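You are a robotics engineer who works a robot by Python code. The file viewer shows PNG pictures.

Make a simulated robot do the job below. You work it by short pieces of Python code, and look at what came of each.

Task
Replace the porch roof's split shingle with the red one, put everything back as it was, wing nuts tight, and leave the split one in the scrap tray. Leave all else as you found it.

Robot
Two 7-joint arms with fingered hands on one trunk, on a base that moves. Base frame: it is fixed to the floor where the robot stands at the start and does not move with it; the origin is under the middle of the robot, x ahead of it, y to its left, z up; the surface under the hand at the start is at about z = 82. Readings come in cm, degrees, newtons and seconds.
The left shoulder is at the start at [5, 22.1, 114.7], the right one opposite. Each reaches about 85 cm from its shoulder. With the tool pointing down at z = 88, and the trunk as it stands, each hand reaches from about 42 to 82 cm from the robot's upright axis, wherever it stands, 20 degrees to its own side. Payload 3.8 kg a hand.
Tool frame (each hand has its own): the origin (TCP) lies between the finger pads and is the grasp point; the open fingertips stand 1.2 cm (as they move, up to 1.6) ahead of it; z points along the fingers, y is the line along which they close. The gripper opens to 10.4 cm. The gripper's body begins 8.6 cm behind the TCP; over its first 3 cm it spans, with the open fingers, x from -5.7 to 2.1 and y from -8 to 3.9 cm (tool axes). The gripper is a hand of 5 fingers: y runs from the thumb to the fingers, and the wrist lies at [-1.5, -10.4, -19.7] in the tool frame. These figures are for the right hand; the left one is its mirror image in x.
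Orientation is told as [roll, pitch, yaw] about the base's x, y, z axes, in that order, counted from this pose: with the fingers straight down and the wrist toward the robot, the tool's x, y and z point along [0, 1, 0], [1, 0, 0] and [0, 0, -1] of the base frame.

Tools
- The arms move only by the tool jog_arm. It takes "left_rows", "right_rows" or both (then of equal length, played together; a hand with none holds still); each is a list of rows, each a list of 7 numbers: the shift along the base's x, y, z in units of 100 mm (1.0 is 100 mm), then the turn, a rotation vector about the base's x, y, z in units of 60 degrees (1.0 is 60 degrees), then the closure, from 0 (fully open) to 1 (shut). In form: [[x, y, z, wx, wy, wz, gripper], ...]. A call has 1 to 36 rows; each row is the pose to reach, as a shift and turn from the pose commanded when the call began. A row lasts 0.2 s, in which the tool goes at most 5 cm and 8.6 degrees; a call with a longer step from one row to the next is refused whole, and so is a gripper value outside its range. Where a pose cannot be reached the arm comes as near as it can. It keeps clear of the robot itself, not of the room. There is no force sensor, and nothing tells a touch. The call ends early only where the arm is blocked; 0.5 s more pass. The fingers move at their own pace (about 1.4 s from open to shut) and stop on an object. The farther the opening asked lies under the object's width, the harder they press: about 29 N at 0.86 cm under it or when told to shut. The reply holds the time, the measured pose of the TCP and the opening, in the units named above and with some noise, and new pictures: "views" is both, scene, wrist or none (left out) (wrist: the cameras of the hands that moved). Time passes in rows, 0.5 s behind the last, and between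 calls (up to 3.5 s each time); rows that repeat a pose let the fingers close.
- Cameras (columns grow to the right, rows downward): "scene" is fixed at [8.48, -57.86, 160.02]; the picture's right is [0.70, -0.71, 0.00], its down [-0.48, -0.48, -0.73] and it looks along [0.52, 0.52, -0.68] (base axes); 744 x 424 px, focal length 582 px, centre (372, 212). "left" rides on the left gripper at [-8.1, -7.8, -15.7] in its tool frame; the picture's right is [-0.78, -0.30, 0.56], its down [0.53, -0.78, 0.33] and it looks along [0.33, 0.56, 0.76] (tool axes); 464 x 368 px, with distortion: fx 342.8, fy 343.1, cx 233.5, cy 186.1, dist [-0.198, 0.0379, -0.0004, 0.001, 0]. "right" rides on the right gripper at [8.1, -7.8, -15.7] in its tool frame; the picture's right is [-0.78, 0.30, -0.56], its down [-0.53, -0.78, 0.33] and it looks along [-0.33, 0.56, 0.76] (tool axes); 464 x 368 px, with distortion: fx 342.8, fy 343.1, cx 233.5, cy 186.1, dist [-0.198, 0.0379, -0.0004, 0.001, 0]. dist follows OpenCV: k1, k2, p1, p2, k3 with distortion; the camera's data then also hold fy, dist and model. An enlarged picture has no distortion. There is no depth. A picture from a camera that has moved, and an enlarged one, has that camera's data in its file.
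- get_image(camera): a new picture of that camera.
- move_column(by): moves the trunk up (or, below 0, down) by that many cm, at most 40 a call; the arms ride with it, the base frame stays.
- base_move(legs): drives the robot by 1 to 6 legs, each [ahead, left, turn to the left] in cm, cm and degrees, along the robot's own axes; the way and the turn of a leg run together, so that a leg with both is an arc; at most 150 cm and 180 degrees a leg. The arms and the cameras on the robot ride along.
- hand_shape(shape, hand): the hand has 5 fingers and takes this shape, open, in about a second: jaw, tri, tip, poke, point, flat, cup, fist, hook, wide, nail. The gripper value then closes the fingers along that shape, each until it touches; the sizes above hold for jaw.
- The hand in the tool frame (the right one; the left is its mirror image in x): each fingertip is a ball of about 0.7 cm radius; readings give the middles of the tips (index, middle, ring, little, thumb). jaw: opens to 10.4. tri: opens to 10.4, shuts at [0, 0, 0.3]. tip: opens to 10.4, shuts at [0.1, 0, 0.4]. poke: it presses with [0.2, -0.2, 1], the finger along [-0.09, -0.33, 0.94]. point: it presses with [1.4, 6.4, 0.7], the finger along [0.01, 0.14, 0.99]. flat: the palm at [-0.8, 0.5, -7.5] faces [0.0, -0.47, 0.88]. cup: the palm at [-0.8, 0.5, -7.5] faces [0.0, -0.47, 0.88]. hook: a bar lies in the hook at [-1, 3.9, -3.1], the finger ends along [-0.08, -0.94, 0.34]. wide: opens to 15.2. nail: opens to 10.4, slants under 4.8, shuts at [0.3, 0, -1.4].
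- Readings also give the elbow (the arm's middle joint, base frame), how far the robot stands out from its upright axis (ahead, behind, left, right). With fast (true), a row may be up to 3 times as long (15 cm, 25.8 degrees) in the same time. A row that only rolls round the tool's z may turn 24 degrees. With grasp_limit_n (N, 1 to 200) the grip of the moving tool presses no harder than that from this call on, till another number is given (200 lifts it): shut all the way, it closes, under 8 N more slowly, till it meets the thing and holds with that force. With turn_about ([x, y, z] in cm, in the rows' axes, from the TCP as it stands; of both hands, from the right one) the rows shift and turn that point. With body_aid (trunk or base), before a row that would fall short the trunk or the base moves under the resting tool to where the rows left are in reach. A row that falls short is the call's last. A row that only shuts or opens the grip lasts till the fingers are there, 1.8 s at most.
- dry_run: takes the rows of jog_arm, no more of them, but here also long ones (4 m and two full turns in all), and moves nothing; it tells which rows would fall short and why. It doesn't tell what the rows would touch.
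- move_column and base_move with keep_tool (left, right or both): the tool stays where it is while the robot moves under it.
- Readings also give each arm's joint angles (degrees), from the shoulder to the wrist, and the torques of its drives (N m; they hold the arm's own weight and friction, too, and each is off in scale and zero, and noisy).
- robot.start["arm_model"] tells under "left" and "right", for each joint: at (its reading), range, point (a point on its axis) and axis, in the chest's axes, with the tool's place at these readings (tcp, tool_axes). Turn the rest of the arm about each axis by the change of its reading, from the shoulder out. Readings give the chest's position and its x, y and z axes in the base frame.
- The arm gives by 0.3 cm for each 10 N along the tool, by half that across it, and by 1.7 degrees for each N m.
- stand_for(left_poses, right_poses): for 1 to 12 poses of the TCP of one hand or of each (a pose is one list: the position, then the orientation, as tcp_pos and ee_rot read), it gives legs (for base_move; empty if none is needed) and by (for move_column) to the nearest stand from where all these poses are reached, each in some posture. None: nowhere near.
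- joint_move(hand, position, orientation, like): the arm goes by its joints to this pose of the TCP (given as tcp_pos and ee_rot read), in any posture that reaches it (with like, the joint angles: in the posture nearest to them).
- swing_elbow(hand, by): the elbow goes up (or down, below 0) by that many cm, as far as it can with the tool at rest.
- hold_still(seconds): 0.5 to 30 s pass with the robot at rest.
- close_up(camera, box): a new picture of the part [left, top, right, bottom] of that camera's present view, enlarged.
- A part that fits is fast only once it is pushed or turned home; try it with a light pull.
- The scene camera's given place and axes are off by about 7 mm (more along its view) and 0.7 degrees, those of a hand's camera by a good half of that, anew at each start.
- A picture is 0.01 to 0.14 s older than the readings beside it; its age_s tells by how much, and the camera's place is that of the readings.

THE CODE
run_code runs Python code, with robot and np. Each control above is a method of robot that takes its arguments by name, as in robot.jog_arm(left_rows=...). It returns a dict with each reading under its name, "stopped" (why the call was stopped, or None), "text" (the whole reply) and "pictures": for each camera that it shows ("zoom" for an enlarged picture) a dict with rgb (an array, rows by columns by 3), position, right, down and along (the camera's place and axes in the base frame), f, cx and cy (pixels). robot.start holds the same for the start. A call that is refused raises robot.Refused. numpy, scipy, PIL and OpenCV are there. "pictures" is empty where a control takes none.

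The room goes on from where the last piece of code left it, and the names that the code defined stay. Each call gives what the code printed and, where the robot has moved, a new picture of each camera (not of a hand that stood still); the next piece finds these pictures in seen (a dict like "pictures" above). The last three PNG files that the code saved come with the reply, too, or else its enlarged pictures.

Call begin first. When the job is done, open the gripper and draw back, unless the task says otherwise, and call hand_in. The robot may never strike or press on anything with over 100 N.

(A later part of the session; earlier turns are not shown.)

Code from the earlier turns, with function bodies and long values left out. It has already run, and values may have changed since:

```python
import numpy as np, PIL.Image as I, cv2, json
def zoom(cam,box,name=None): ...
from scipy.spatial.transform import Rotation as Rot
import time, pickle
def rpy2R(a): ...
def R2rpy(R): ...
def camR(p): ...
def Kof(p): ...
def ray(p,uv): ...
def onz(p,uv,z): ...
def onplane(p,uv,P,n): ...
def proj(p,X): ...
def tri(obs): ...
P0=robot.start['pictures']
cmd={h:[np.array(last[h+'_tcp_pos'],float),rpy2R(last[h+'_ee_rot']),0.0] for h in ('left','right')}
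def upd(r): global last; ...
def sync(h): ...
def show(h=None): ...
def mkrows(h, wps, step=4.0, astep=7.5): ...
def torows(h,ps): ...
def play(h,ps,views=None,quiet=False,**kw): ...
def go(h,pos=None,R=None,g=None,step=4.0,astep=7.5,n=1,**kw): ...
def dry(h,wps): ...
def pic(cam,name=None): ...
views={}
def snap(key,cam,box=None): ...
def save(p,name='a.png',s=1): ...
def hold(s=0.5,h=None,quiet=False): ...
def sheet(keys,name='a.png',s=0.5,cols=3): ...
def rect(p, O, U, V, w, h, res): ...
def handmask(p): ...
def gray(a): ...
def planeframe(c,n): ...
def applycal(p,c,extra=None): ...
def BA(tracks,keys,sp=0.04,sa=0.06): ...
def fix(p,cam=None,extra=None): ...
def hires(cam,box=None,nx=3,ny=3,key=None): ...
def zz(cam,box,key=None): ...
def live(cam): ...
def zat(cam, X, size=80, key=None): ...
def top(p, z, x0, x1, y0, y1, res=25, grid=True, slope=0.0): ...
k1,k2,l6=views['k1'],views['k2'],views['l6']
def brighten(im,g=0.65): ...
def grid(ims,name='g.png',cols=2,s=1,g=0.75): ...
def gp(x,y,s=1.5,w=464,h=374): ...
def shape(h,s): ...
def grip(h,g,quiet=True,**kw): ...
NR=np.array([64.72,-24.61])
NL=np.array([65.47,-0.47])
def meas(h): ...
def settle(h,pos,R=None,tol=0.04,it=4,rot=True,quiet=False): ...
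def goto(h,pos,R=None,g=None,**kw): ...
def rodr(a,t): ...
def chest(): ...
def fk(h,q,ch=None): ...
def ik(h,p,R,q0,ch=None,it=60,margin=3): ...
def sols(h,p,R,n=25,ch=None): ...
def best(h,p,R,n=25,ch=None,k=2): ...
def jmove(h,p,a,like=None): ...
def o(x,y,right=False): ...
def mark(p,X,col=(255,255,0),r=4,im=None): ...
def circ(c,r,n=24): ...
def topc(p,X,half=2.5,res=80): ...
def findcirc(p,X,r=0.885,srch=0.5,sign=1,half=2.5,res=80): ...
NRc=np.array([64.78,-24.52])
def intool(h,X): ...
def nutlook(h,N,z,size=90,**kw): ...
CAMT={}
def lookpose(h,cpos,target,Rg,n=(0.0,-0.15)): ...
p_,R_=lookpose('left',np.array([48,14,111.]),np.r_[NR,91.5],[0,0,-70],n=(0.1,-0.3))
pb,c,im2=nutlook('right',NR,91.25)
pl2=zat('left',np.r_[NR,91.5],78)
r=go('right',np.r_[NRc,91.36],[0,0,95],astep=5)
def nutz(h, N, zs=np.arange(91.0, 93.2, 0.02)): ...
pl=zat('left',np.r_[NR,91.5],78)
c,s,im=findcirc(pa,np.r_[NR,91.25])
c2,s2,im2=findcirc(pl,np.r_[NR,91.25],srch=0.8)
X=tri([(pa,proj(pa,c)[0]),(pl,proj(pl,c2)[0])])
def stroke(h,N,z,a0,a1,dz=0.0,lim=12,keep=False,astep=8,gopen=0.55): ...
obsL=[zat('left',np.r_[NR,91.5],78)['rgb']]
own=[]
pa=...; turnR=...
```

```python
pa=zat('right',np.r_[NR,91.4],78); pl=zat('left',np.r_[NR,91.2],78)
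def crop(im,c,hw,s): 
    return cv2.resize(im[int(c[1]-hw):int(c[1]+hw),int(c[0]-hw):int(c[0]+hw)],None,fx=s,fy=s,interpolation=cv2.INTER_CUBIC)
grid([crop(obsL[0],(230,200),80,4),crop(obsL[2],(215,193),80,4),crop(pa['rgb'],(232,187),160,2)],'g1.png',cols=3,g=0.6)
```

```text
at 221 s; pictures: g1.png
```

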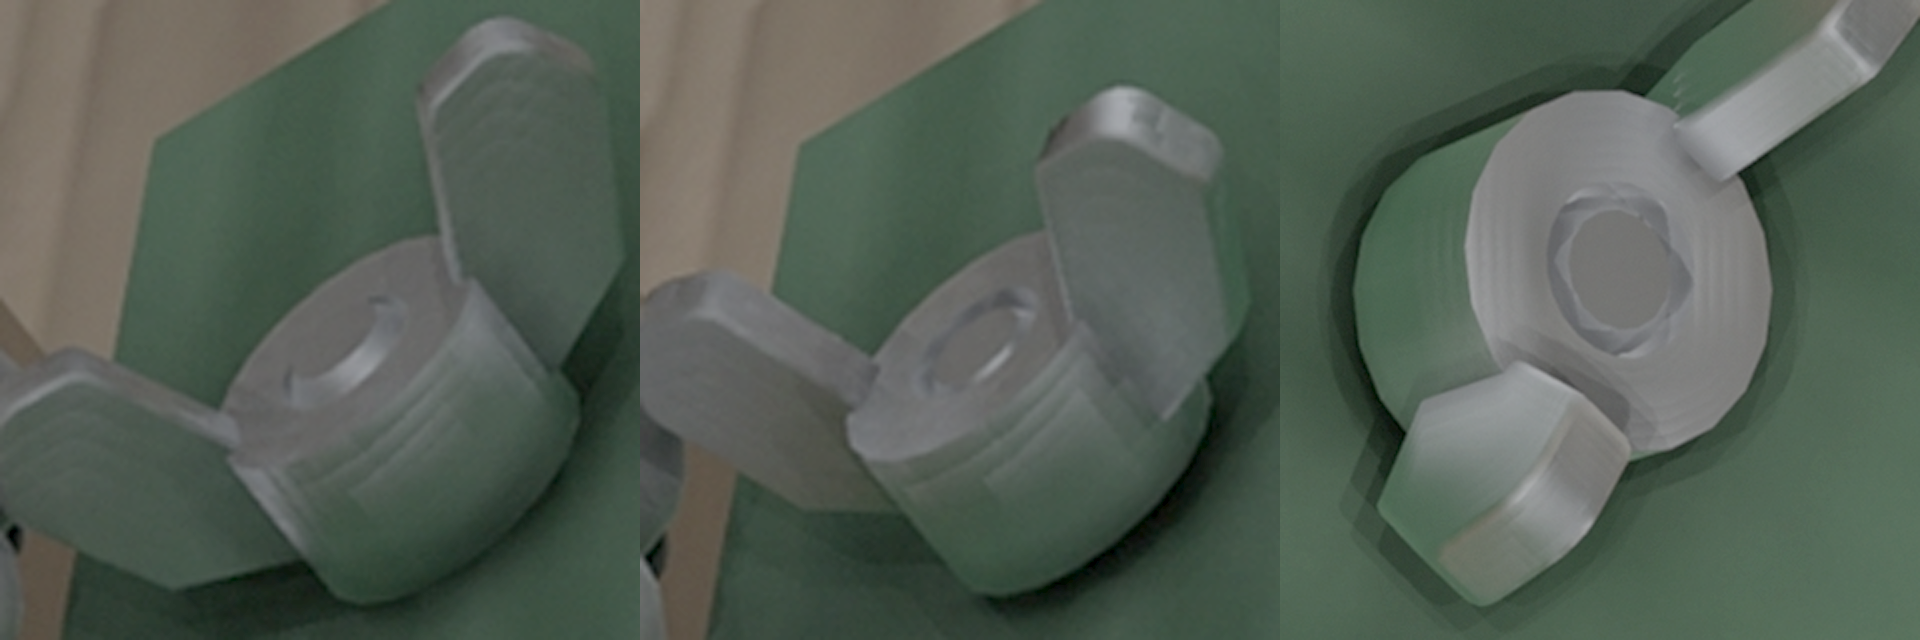

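```python
turnR=445
def lookside(obs,N,z):
    p=zat(obs,np.r_[N,z],78); return p
obsL=[];own=[];t=time.time()
for i in range(5):
    z=91.25+0.125*turnR/360
    if not stroke('right',NRc,z,-83,97,0.06): break
    turnR+=180
    obsL.append(crop(zat('left',np.r_[NR,91.5],78)['rgb'],(232,187),110,2)); own.append(crop(zat('right',np.r_[NR,91.5],100)['rgb'],(232,187),185,440/370))
print(turnR,time.time()-t)
grid(obsL+own,'g1.png',cols=5,g=0.6,s=0.8)
```

```text
w 0.79 0.75 tips [[0.96, 1.16, 0.35], [-0.85, 0.99, 0.29], [-0.11, -1.35, 0.26]] [[0.96, 1.16, 0.35], [-0.92, 0.93, 0.31], [0.03, -1.37, 0.31]] err [ 0.17 -0.01  0.04] [-0.2, -0.5, 96.9]
w 0.69 0.62 tips [[0.95, 1.26, 0.43], [-0.82, 1.03, 0.37], [-0.01, -1.31, 0.42]] [[0.95, 1.26, 0.43], [-0.88, 1.02, 0.37], [0.01, -1.3, 0.27]] err [0.08 0.04 0.06] [-0.1, -0.6, 97.2]
w 0.83 0.9 tips [[0.88, 1.0, 0.45], [-0.88, 0.86, 0.38], [0.09, -1.42, 0.27]] [[0.88, 1.04, 0.45], [-0.87, 0.89, 0.43], [0.0, -1.47, 0.24]] err [0.01 0.   0.01] [-0.1, -0.2, 97.1]
w 1.0 0.82 tips [[0.94, 1.14, 0.43], [-0.91, 0.88, 0.37], [0.07, -1.4, 0.3]] [[0.8, 0.95, 0.38], [-0.84, 0.86, 0.44], [0.03, -1.44, 0.29]] err [ 0.08 -0.03  0.04] [-0.2, -0.6, 97.3]
w 0.66 0.7 tips [[0.95, 0.93, 0.56], [-0.91, 0.94, 0.35], [-0.02, -1.54, 0.34]] [[0.95, 0.93, 0.56], [-0.82, 0.88, 0.33], [0.11, -1.32, 0.25]] err [0.   0.03 0.04] [0.0, -0.6, 97.2]
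1345 141.9879937171936
at 289 s; pictures: scene, right, g1.png
```

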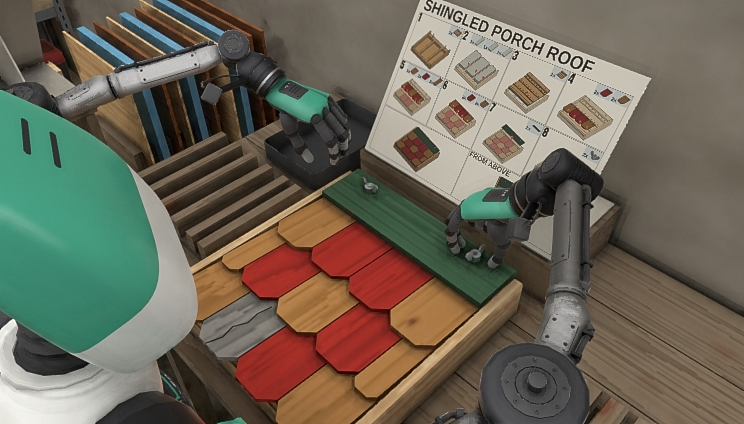

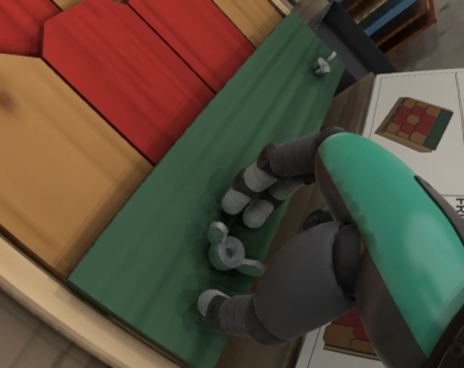

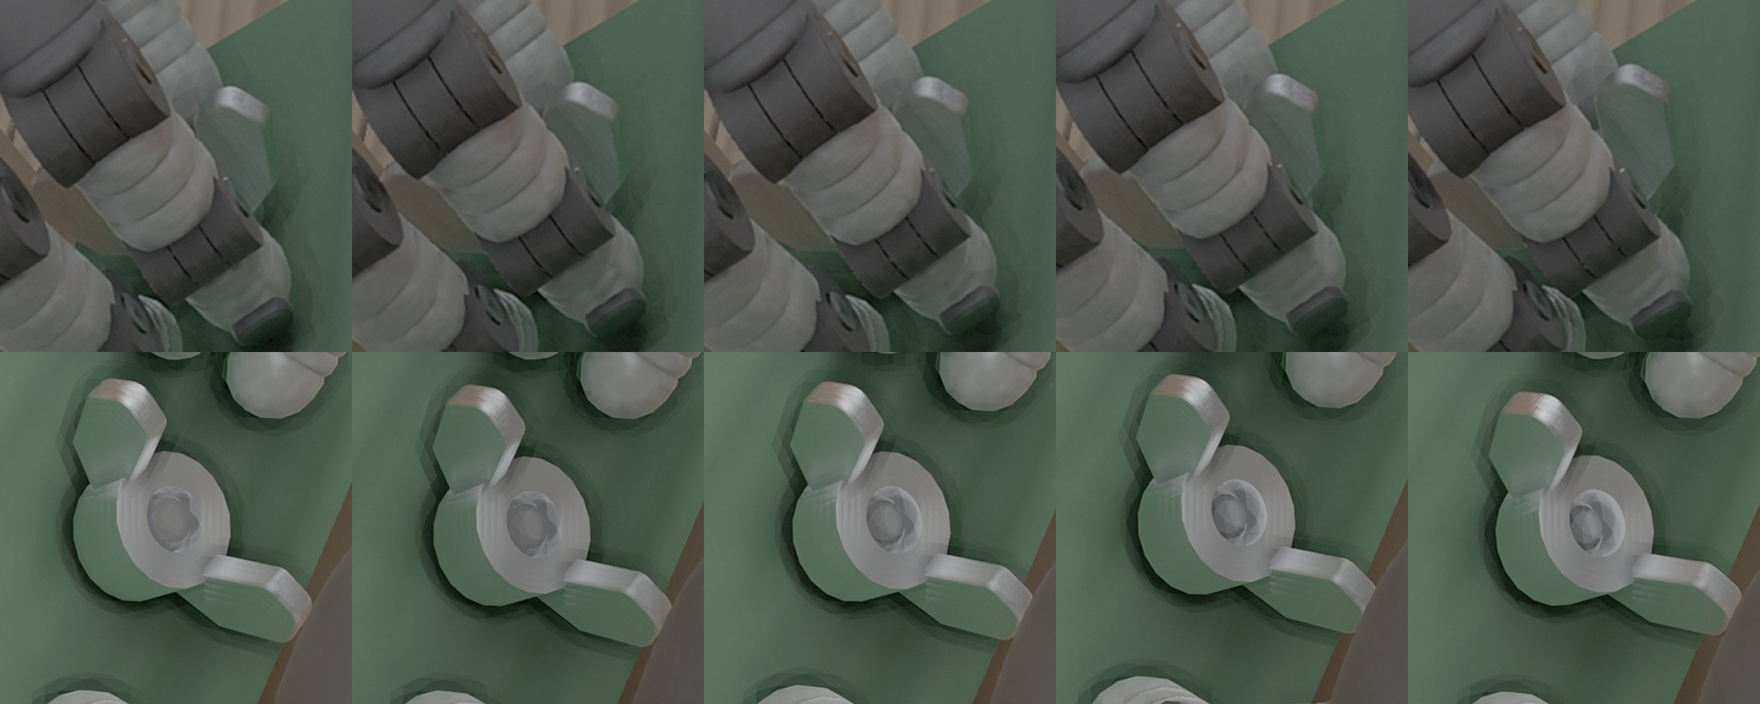

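```python
def rise(N,base=None,zg=91.25):
    p=zat('scene',np.r_[N,91.8],124)
    c,s,im=findcirc(p,np.r_[N,zg],srch=0.45)
    o,v=ray(p,proj(p,c)[0]); b=np.array(N if base is None else base)
    t=((b-o[:2])@v[:2])/(v[:2]@v[:2]); X=o+t*v
    return X,s,crop(p['rgb'],(372,212),100,2),im
bR=findcirc(views['s0'],np.r_[NR,91.25])[0][:2]; bL=findcirc(views['s0'],np.r_[NL,91.25])[0][:2]; print(bR,bL)
X,s,a,im=rise(NR,bR,91.7); print(X,s); ims=[a]; ims2=[im]
for i in range(5):
    z=91.25+0.125*turnR/360
    if not stroke('right',NRc,z,-83,97,0.06): break
    turnR+=180
    X,s,a,im=rise(NR,bR,91.25+0.125*turnR/360); print(turnR,'exp',91.25+0.125*turnR/360,X,s); ims.append(a); ims2.append(im)
grid(ims+ims2,'g1.png',cols=6,g=0.6,s=0.7)
```

```text
[ 64.63 -24.6 ] [65.32 -0.67]
[ 64.67 -24.67  91.74] 18.92340325050073
w 0.72 0.69 tips [[1.0, 1.0, 0.42], [-0.95, 1.0, 0.32], [0.05, -1.37, 0.24]] [[0.82, 1.02, 0.44], [-0.9, 0.93, 0.23], [0.02, -1.5, 0.32]] err [-0.1  0.1  0. ] [-0.2, -0.3, 97.3]
1525 exp 91.77951388888889 [ 64.66 -24.64  91.76] 18.44412819344315
w 0.88 0.21 tips [[0.85, 1.03, 0.4], [-0.88, 0.99, 0.36], [-0.05, -1.47, 0.26]] [[0.56, -0.21, 0.01], [-0.88, 0.05, -0.06], [1.7, 0.38, -0.23]] err [0.95 0.03 0.5 ] [-0.8, -0.6, 96.5]
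1705 exp 91.84201388888889 [ 64.63 -24.59  92.36] 9.673304161699944
w 1.11 0.0 tips [[0.71, -0.51, 0.12], [-0.91, -0.29, -0.09], [-0.83, -3.12, 0.22]] [[0.77, 0.25, 0.4], [-0.93, 0.17, 0.26], [-0.01, -0.39, 0.25]] err [-0.1  -0.07  0.08] [-0.1, -0.4, 97.3]
1885 exp 91.90451388888889 [ 64.57 -24.49  92.58] 0.8516561367948028
w 0.01 0.01 tips [[0.93, 0.18, 0.42], [-0.99, 0.12, 0.31], [-0.05, -0.43, 0.16]] [[0.93, 0.18, 0.42], [-0.99, 0.12, 0.31], [-0.05, -0.43, 0.16]] err [-0.01  0.04  0.04] [-0.2, -0.1, 97.3]
2065 exp 91.96701388888889 [ 64.4  -24.21  91.81] 0.6798293887431036
w 0.0 0.0 tips [[0.88, 0.25, 0.45], [-0.9, 0.21, 0.45], [0.07, -0.56, 0.33]] [[0.78, 0.36, 0.38], [-0.97, 0.17, 0.38], [0.08, -0.44, 0.21]] err [-0.12 -0.03  0.09] [0.0, -0.1, 97.0]
2245 exp 92.02951388888889 [ 64.38 -24.18  91.94] 0.723699350604257
at 367 s; pictures: scene, right, g1.png
```

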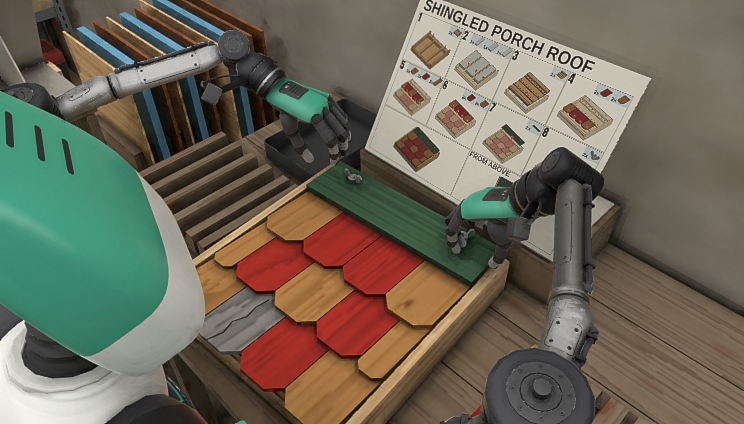

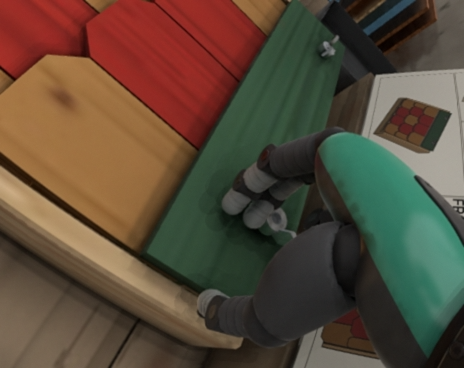

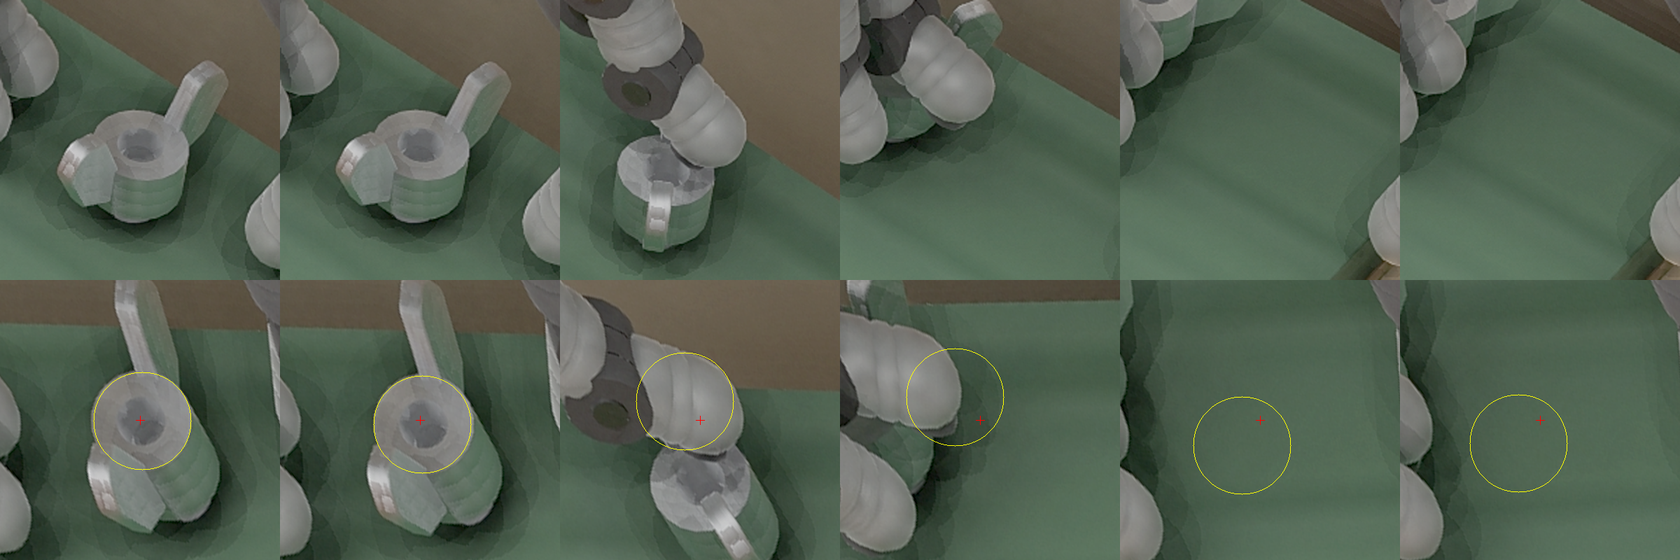

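```python
r=go('right',cmd['right'][0]+[0,0,6],step=1.0)
r=go('right',[60,-30,103],[0,0,45]); hold(0.5,quiet=True)
s1=hires('scene',box=[150,140,560,424],nx=2,ny=2,key='s1')
save(top(s1,89.3,22,74,-36,14,22),'g1.png')
grid([zat('scene',[64,-21,91.5],124)['rgb'][25:399,140:604],zat('right',[64,-21,91.5],100)['rgb'],zat('left',[64,-21,91.5],78)['rgb']],'g2.png',cols=3)
```

```text
right pos [64.85, -24.5, 98.09] rot [0.0, -0.1, 97.0] w 4.71 q [113.1, 25.8, -88.2, 53.9, 127.8, -85.4, -66.7] err [0.07 0.02 0.06] t 369.0
right pos [59.86, -30.09, 102.93] rot [0.1, -0.3, 44.8] w 4.71 q [129.8, 52.7, -98.7, 97.0, 107.6, -63.1, 0.0] err [-0.14 -0.09 -0.07] t 370.9
at 371 s; pictures: scene, right, g1.png, g2.png
```

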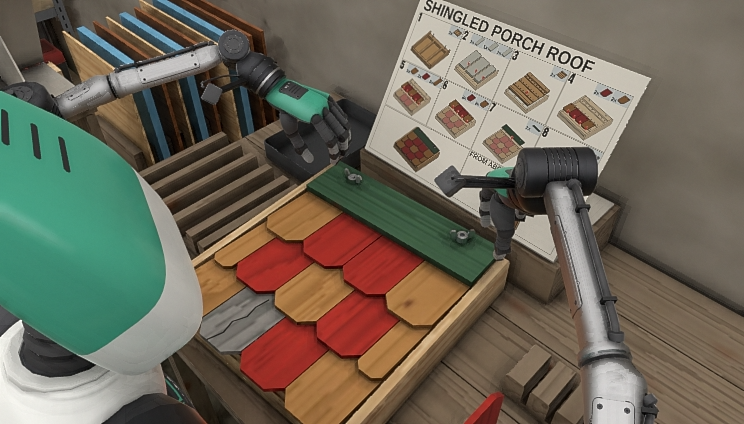

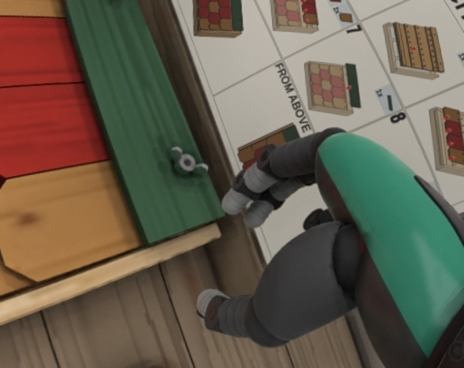

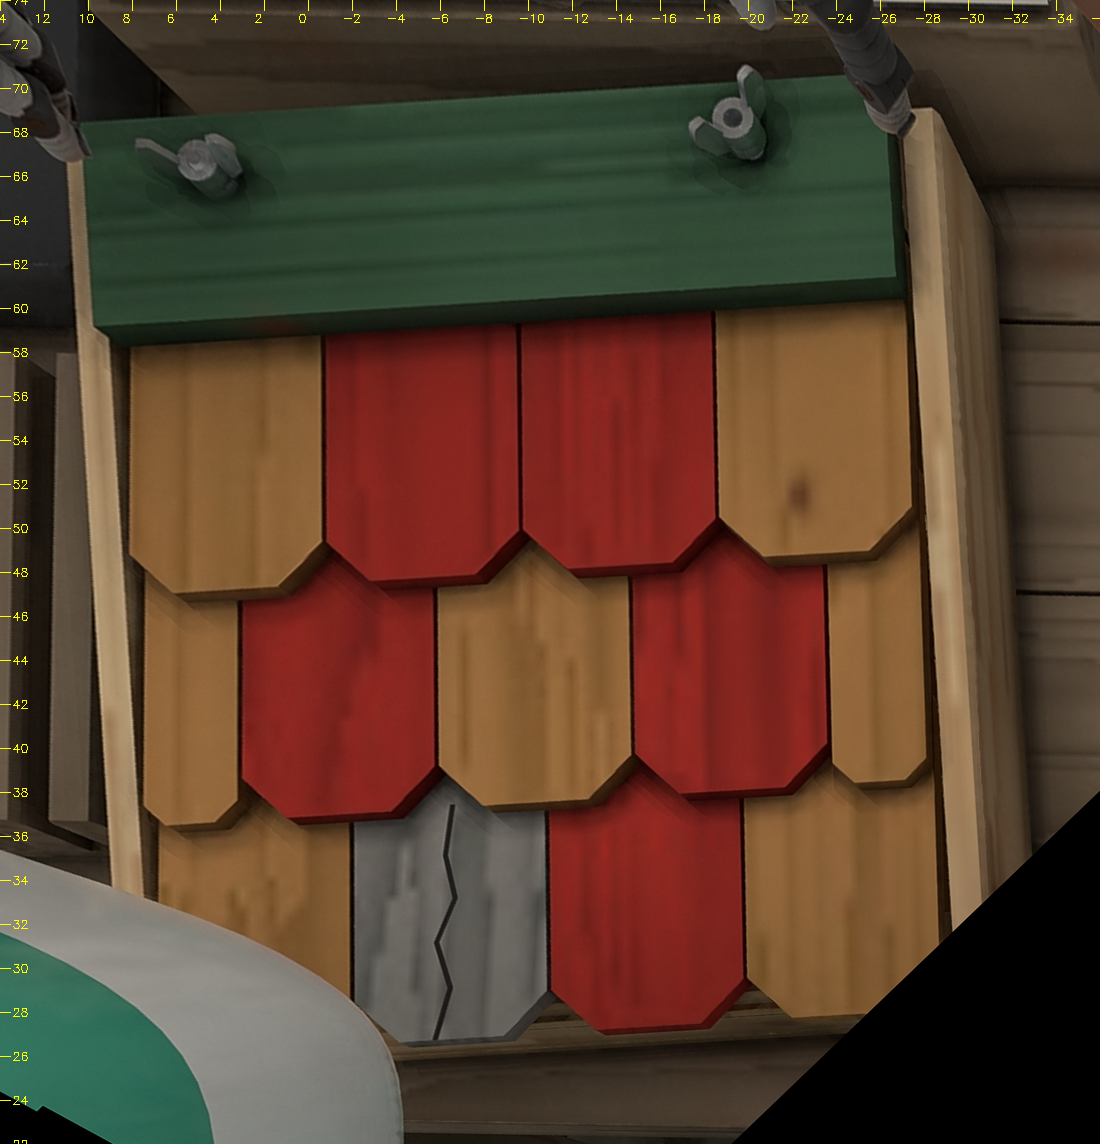

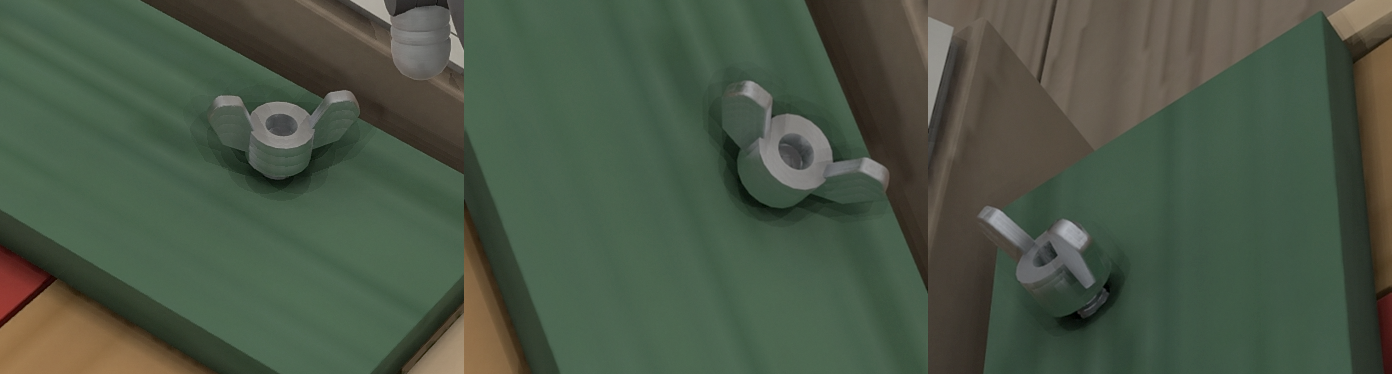

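```python
def nut3(N,zg,camsl=('right','scene'),srch=0.9):
    obs=[];ims=[]
    for cam in camsl:
        p=zat(cam,np.r_[N,zg],124 if cam=='scene' else 90); c,s,im=findcirc(p,np.r_[N,zg],srch=srch); obs.append((p,proj(p,c)[0])); ims.append(im); print(cam,c,round(s,1))
    return tri(obs),ims
X,ims=nut3([66.8,-20.8],91.9,('right','scene','left')); print(X)
X2,ims2=nut3([65.2,3.5],91.25,('scene','left')); print(X2)
grid(ims+ims2,'g1.png',cols=5,s=0.8)
a=robot.start['pictures']['scene']['rgb']; b=pic('scene')['rgb']
grid([a[80:300,180:640],b[80:300,180:640]],'g2.png',cols=1,s=2.5)
k1,k2=views['k1'],views['k2']
print('pedestal top corner',tri([(k1,(985,266)),(k2,(815,190))]),'bottom',onz(k1,(888,320),82),onz(k2,(712,235),82),'left',onz(l6,(948,342),82))
```

```text
right [ 66.27 -20.64  91.9 ] 21.7
scene [ 66.45 -20.74  91.9 ] 22.3
left [ 66.47 -20.29  91.9 ] 16.2
(array([ 66.57, -20.59,  91.69]), [0.13, 0.07, 0.08])
scene [65.1   3.3  91.25] 18.4
left [65.12  3.33 91.25] 11.6
(array([65.13,  3.32, 91.23]), [0.01, 0.01])
pedestal top corner (array([ 71.02, -35.5 ,  91.26]), [0.11, 0.11]) bottom [ 71.42 -35.24  82.  ] [ 71.88 -35.73  82.  ] left [72.44  8.19 82.  ]
at 371 s; pictures: g1.png, g2.png
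```

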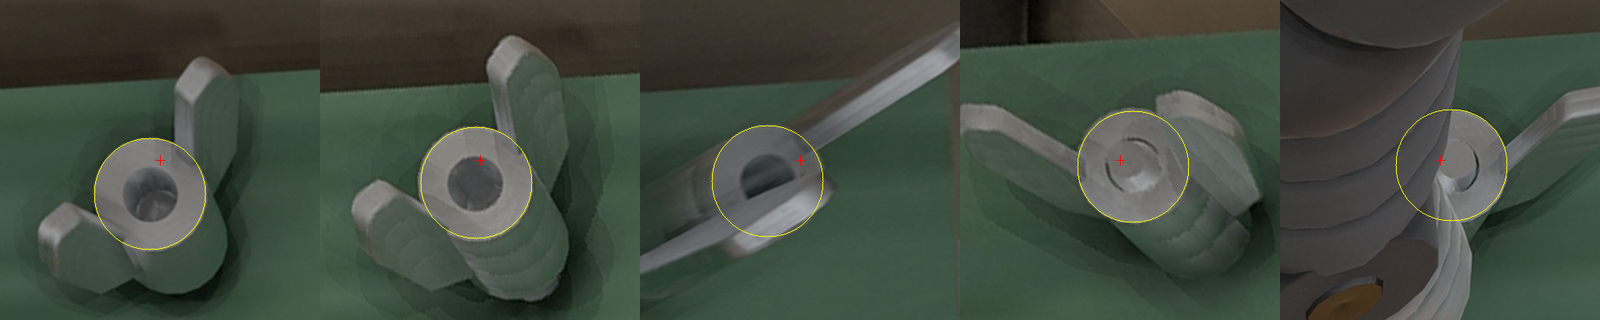

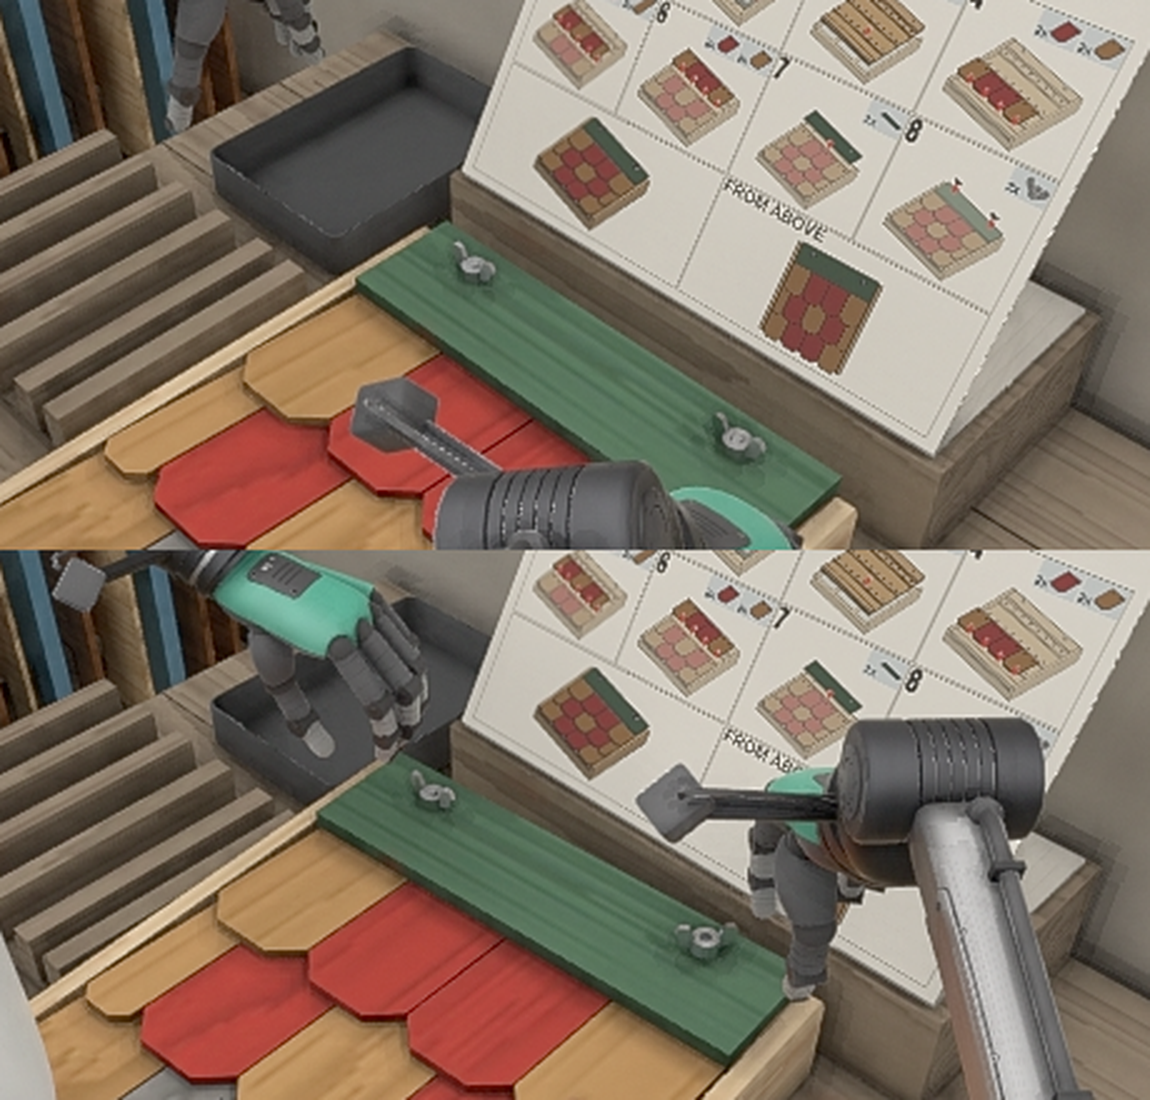

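```python
NR2=np.array([66.5,-20.62])
go('right',np.r_[NR2,95],[0,0,48],g=0.6); hold(0.5,quiet=True)
p,c,im=nutlook('right',NR2,91.75)
go('right',np.r_[NR2,91.8],step=0.8); hold(0.5,quiet=True)
p2,c2,im2=nutlook('right',NR2,91.75)
grid([im,im2,p2['rgb'],zat('scene',np.r_[NR2,91.5],124)['rgb'][25:399,140:604]],'g1.png',cols=4)
```

```text
right pos [66.63, -20.73, 95.02] rot [0.0, 0.1, 48.1] w 4.08 q [121.3, 32.6, -102.9, 79.9, 107.1, -52.8, -3.2] err [ 0.13 -0.11  0.02] t 372.6
hub [ 66.38 -20.67  91.75] score 21.3 in tool [ 0.25 -0.11  3.28] hub-tcp [-0.25  0.08 -3.28]
right pos [66.53, -20.74, 91.75] rot [-0.1, 0.0, 48.1] w 4.08 q [118.6, 33.3, -103.8, 81.8, 104.3, -49.5, -2.0] err [ 0.03 -0.12 -0.05] t 374.3
hub [ 66.65 -20.51  91.75] score 19.2 in tool [ 0.07  0.25 -0.  ] hub-tcp [0.11 0.23 0.  ]
at 375 s; pictures: scene, right, g1.png
```

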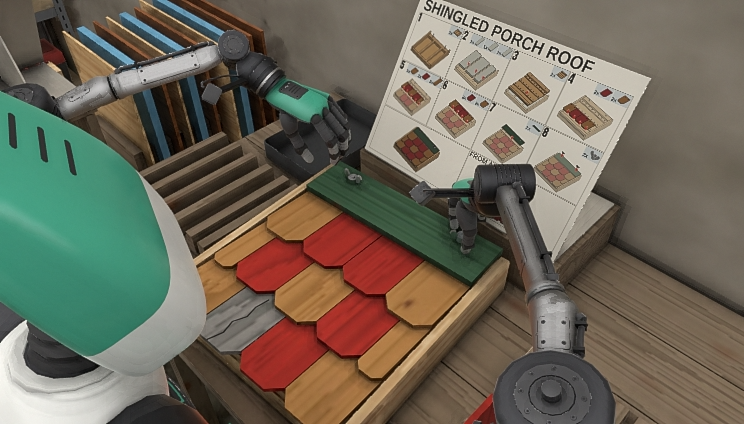

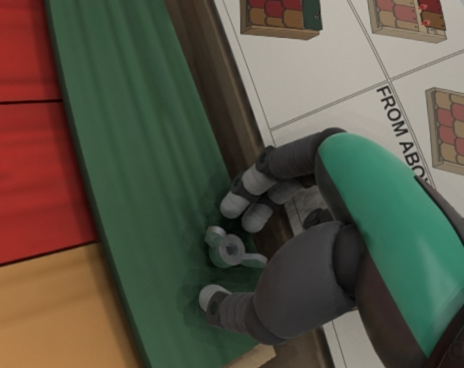

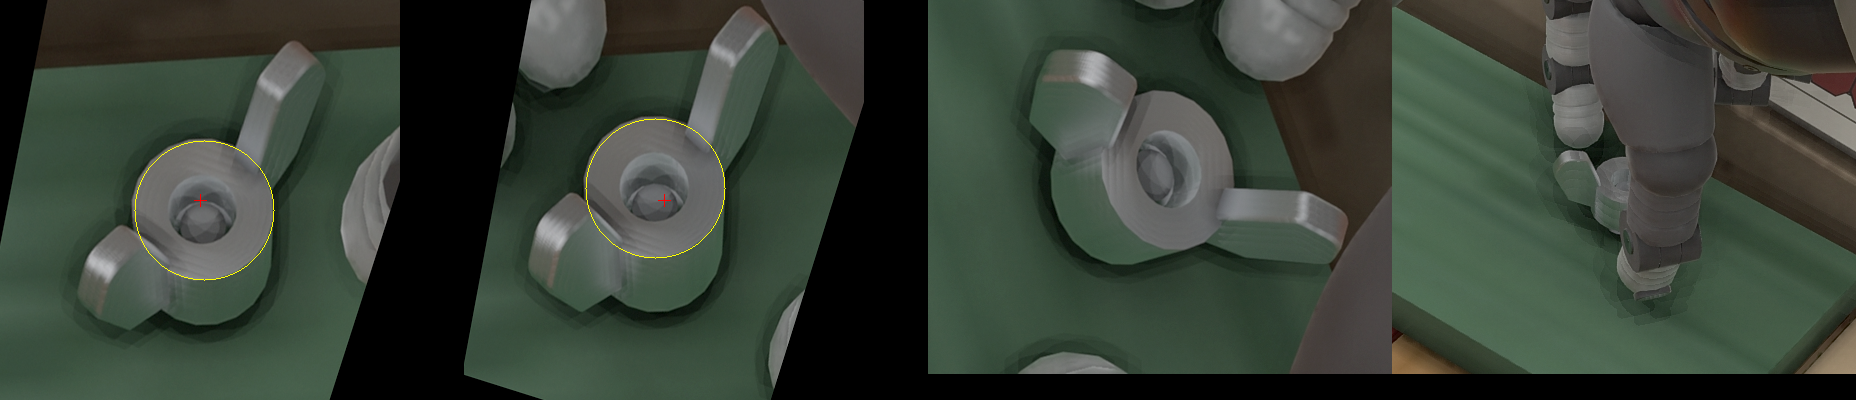

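```python
for h in ('left','right'):
    p=dict(P0[h]); p['cam']=h; p=fix(p); P_=np.array(robot.start[h+'_tcp_pos']); R_=rpy2R(robot.start[h+'_ee_rot']); CAMT[h]=(R_.T@(p['position']-P_),R_.T@camR(p))
print(CAMT['right'][0],CAMT['left'][0])
def toolof(p):
    t,Rc=CAMT[p['cam']]; R=camR(p)@Rc.T; return p['position']-R@t,R
print(toolof(p2)[0],meas('right')[0])
go('right',cmd['right'][0]+[0.08,0.15,0],n=2)
r=grip('right',1.0,quiet=False,grasp_limit_n=8); print(r['right_joint torques'])
def three(N,z,h='right',o='left'):
    return [zat(h,np.r_[N,z],100)['rgb'],zat(o,np.r_[N,z],78)['rgb'],zat('scene',np.r_[N,z],124)['rgb'][25:399,140:604]]
a=three(NR2,91.7)
r=go('right',cmd['right'][0]+[0,0,0.4],n=4); print(r['right_fingertips'],r['right_joint torques'])
b=three(NR2,91.7)
grid(a+b,'g1.png',cols=3)
```

```text
[  8.23  -7.9  -15.91] [ -8.31  -7.63 -15.91]
[ 66.71 -20.5   91.69] [ 66.54 -20.74  91.75]
right pos [66.62, -20.5, 91.71] rot [-0.1, 0.0, 48.1] w 4.08 q [118.4, 33.0, -103.8, 81.5, 104.2, -49.4, -1.9] err [ 0.04 -0.03 -0.09] t 375.4
1.0 w 1.19 [[0.89, 1.0, 0.41], [-0.94, 1.15, 0.39], [-2.44, -0.69, -6.09], [-3.59, -0.86, -6.69], [-0.01, -1.46, 0.15]]
[16.81, 0.42, 8.09, -2.21, -0.15, 0.37, -0.1]
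right pos [66.62, -20.43, 91.98] rot [-0.1, 0.1, 48.1] w 0.97 q [118.6, 33.0, -103.6, 81.5, 104.2, -49.7, -1.9] err [ 0.04  0.04 -0.22] t 378.9
[[0.89, 1.0, 0.41], [-0.94, 1.15, 0.39], [-2.48, -0.41, -6.63], [-3.66, -0.5, -7.02], [0.0, -1.39, 0.28]] [20.13, 1.44, 10.47, -3.22, -0.36, 1.1, -0.01]
at 379 s; pictures: scene, right, g1.png
```

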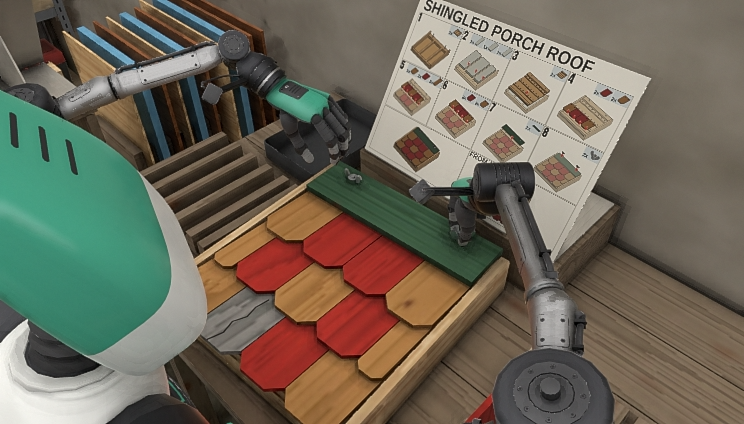

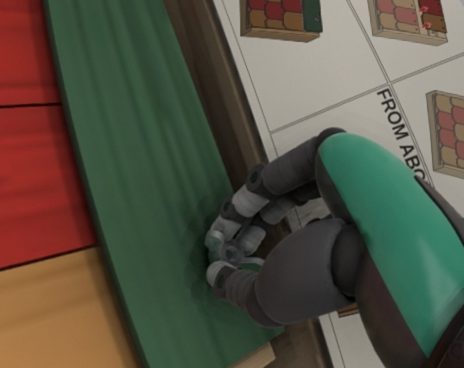

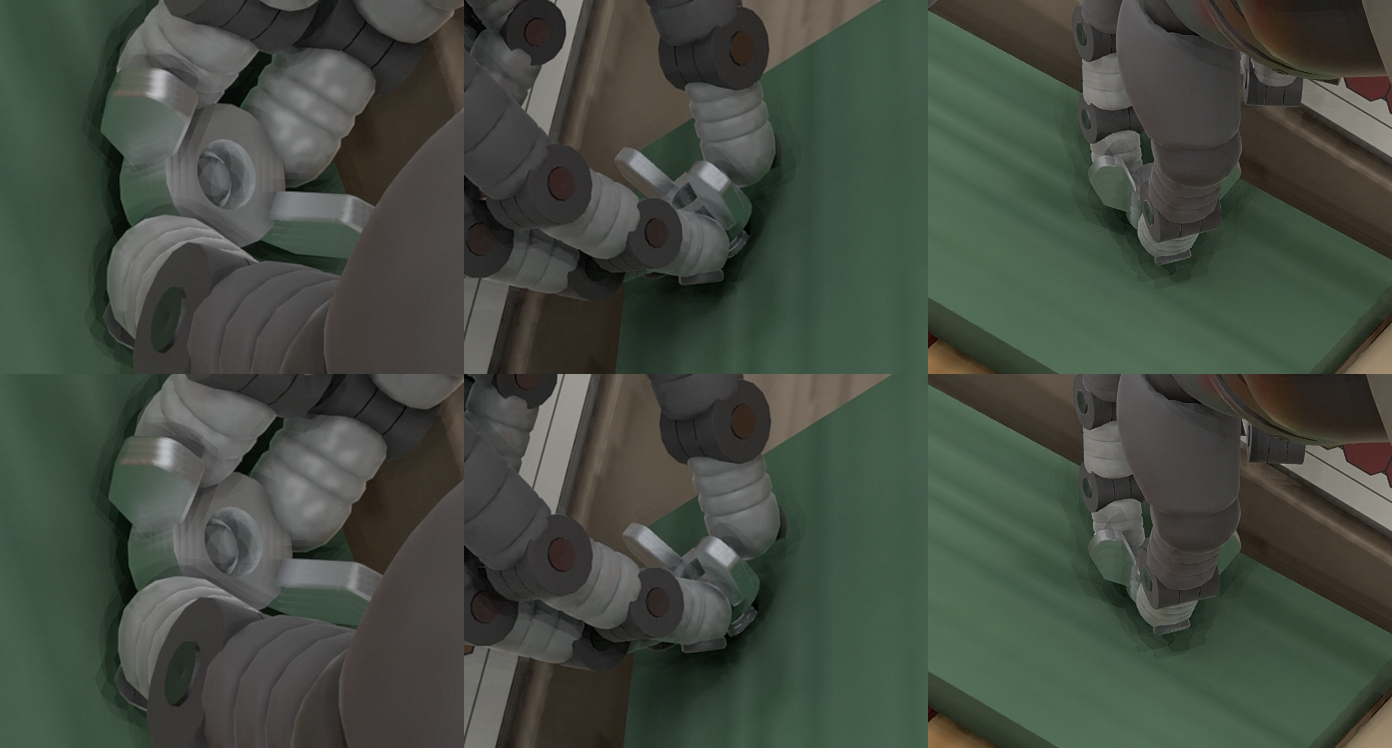

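```python
for h in ('right','left'):
    T=[];RR=[]
    for k,p in views.items():
        if p.get('cam')==h and 'tcp' in p and p.get('fixed'):
            q=dict(p); q.update(p['raw']); q['fixed']=False; q=fix(q)
            T.append(p['R'].T@(q['position']-p['tcp'])); RR.append(p['R'].T@camR(q))
    T=np.array(T); Rm=Rot.from_matrix(RR).mean(); print(h,len(T),T.mean(0),T.std(0),np.degrees((Rot.from_matrix(RR)*Rm.inv()).as_rotvec()).std(0))
    CAMT[h]=(T.mean(0),Rm.as_matrix())
r=go('right',None,[0,0,63],astep=3); print(r['right_fingertips'],r['right_joint torques'])
a=three(NR2,91.7)
grid(b+a,'g1.png',cols=3)
```

```text
right 16 [  8.27  -7.82 -15.84] [0.07 0.09 0.09] [0.06 0.09 0.05]
left 10 [ -8.15  -7.59 -15.91] [0.06 0.1  0.05] [0.07 0.06 0.09]
right pos [66.56, -20.4, 92.32] rot [-0.1, -0.2, 63.0] w 0.95 q [113.2, 31.5, -97.0, 74.1, 113.4, -56.0, -25.4] err [-0.02  0.07  0.12] t 380.5
[[0.89, 1.0, 0.41], [-0.94, 1.15, 0.39], [-2.48, -0.41, -6.63], [-3.66, -0.5, -7.02], [0.0, -1.39, 0.28]] [16.3, -0.66, 7.64, -1.02, 0.42, 0.01, -0.05]
at 380 s; pictures: scene, right, g1.png
```

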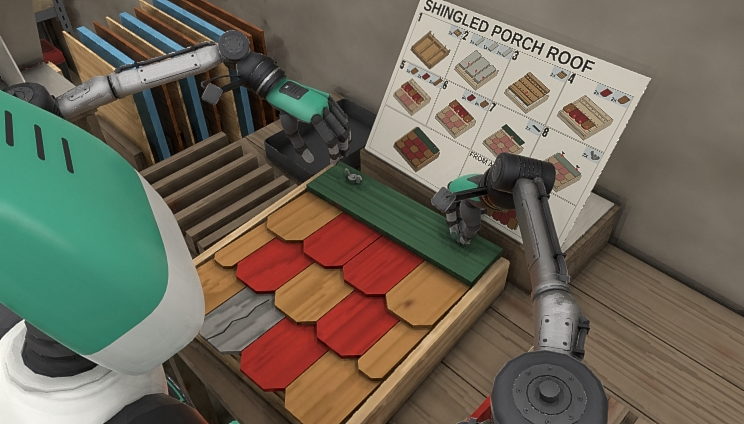

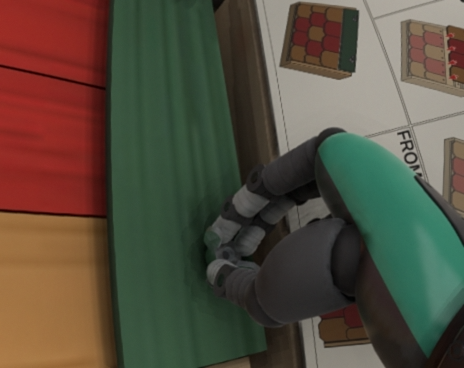

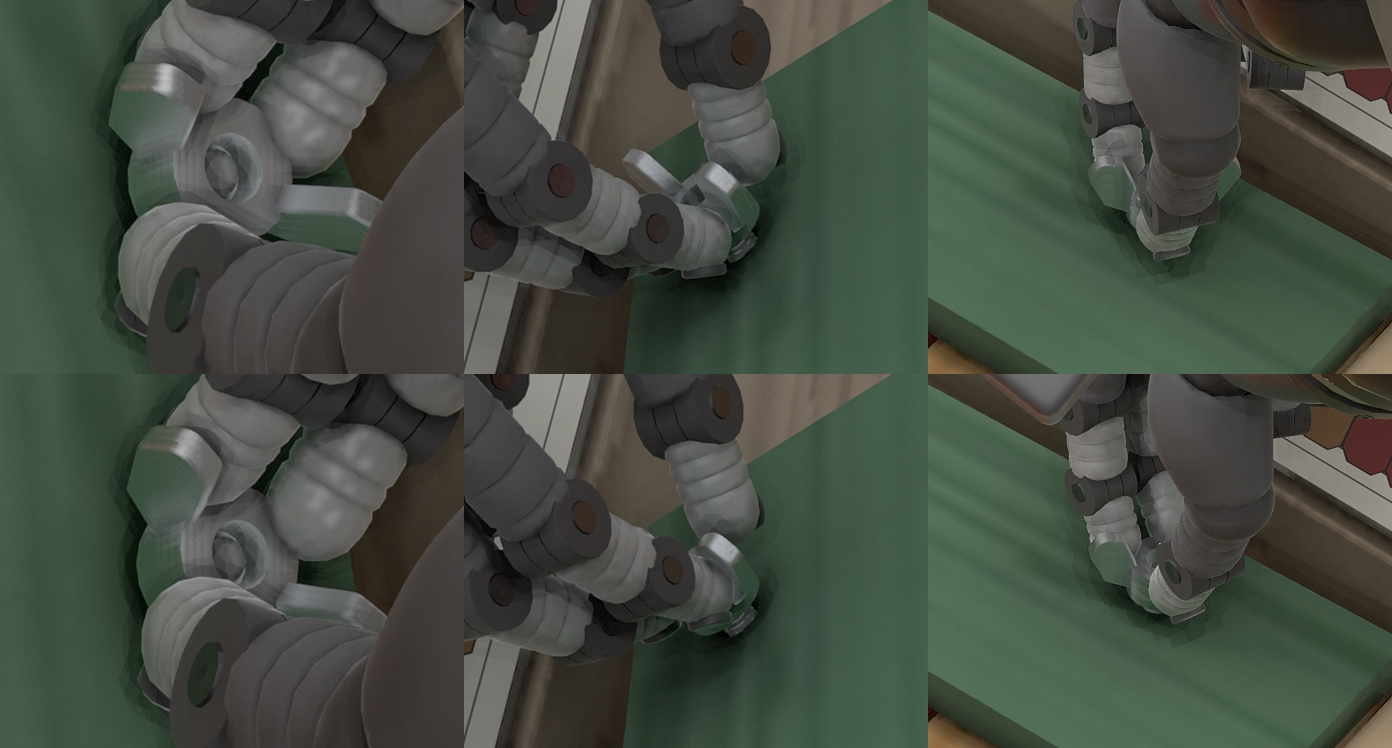

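```python
grip('right',0.55)
go('right',cmd['right'][0]+[0,0,5],[0,0,45],step=1.5)
go('left',[60,6,102],[0,0,-20]); shape('left','tri'); grip('left',0.6)
NL2=np.array([65.25,3.45])
go('left',np.r_[NL2,95],[0,0,3.8]); hold(0.5,quiet=True)
def intoolp(p,X):
    P_,R_=toolof(p); return R_.T@(np.array(X)-P_)
def nutlook(h,N,z,size=90,**kw):
    p=zat(h,np.r_[N,z],size); c,s,im=findcirc(p,np.r_[N,z],**kw); d=c-toolof(p)[0]
    print('hub',c,'score',round(s,1),'in tool',intoolp(p,c),'hub-tcp',d); return p,d,im
p,d,im=nutlook('left',NL2,91.25)
go('left',np.r_[NL2,91.35],step=0.8); hold(0.5,'left')
p2,d,im2=nutlook('left',NL2,91.25)
grid([im,im2,p2['rgb'],zat('scene',np.r_[NL2,91.5],124)['rgb'][25:399,140:604]],'g1.png',cols=4)
```

```text
right pos [66.53, -20.58, 97.2] rot [0.1, -0.2, 45.1] w 4.74 q [123.5, 32.3, -102.7, 80.4, 106.0, -53.9, 1.6] err [-0.05 -0.11  0.  ] t 383.5
left pos [60.04, 5.98, 102.03] rot [0.3, 0.1, -20.0] w 4.26 q [132.7, 61.1, -101.8, 104.2, 91.8, -66.5, 25.0] err [ 0.04 -0.02  0.03] t 385.5
left pos [65.16, 3.39, 95.01] rot [-0.1, -0.4, 3.9] w 4.2 q [129.4, 48.2, -109.9, 99.3, 75.3, -65.6, 59.3] err [-0.09 -0.06  0.01] t 389.8
hub [65.11  3.34 91.25] score 20.6 in tool [-0.07 -0.15  3.68] hub-tcp [-0.13 -0.08 -3.68]
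left pos [65.37, 3.27, 91.29] rot [0.0, -0.3, 3.7] w 4.2 q [126.5, 48.2, -112.4, 100.4, 71.4, -62.0, 62.4] err [ 0.12 -0.18 -0.06] t 391.7
left pos [65.39, 3.26, 91.29] rot [0.0, -0.2, 3.7] w 4.24 q [126.5, 48.1, -112.3, 100.3, 71.5, -62.1, 62.3] err [ 0.14 -0.19 -0.06] t 392.2
hub [65.03  3.29 91.25] score 18.9 in tool [ 0.07 -0.22  0.12] hub-tcp [-0.22  0.06 -0.12]
at 392 s; pictures: scene, right, left, g1.png
```

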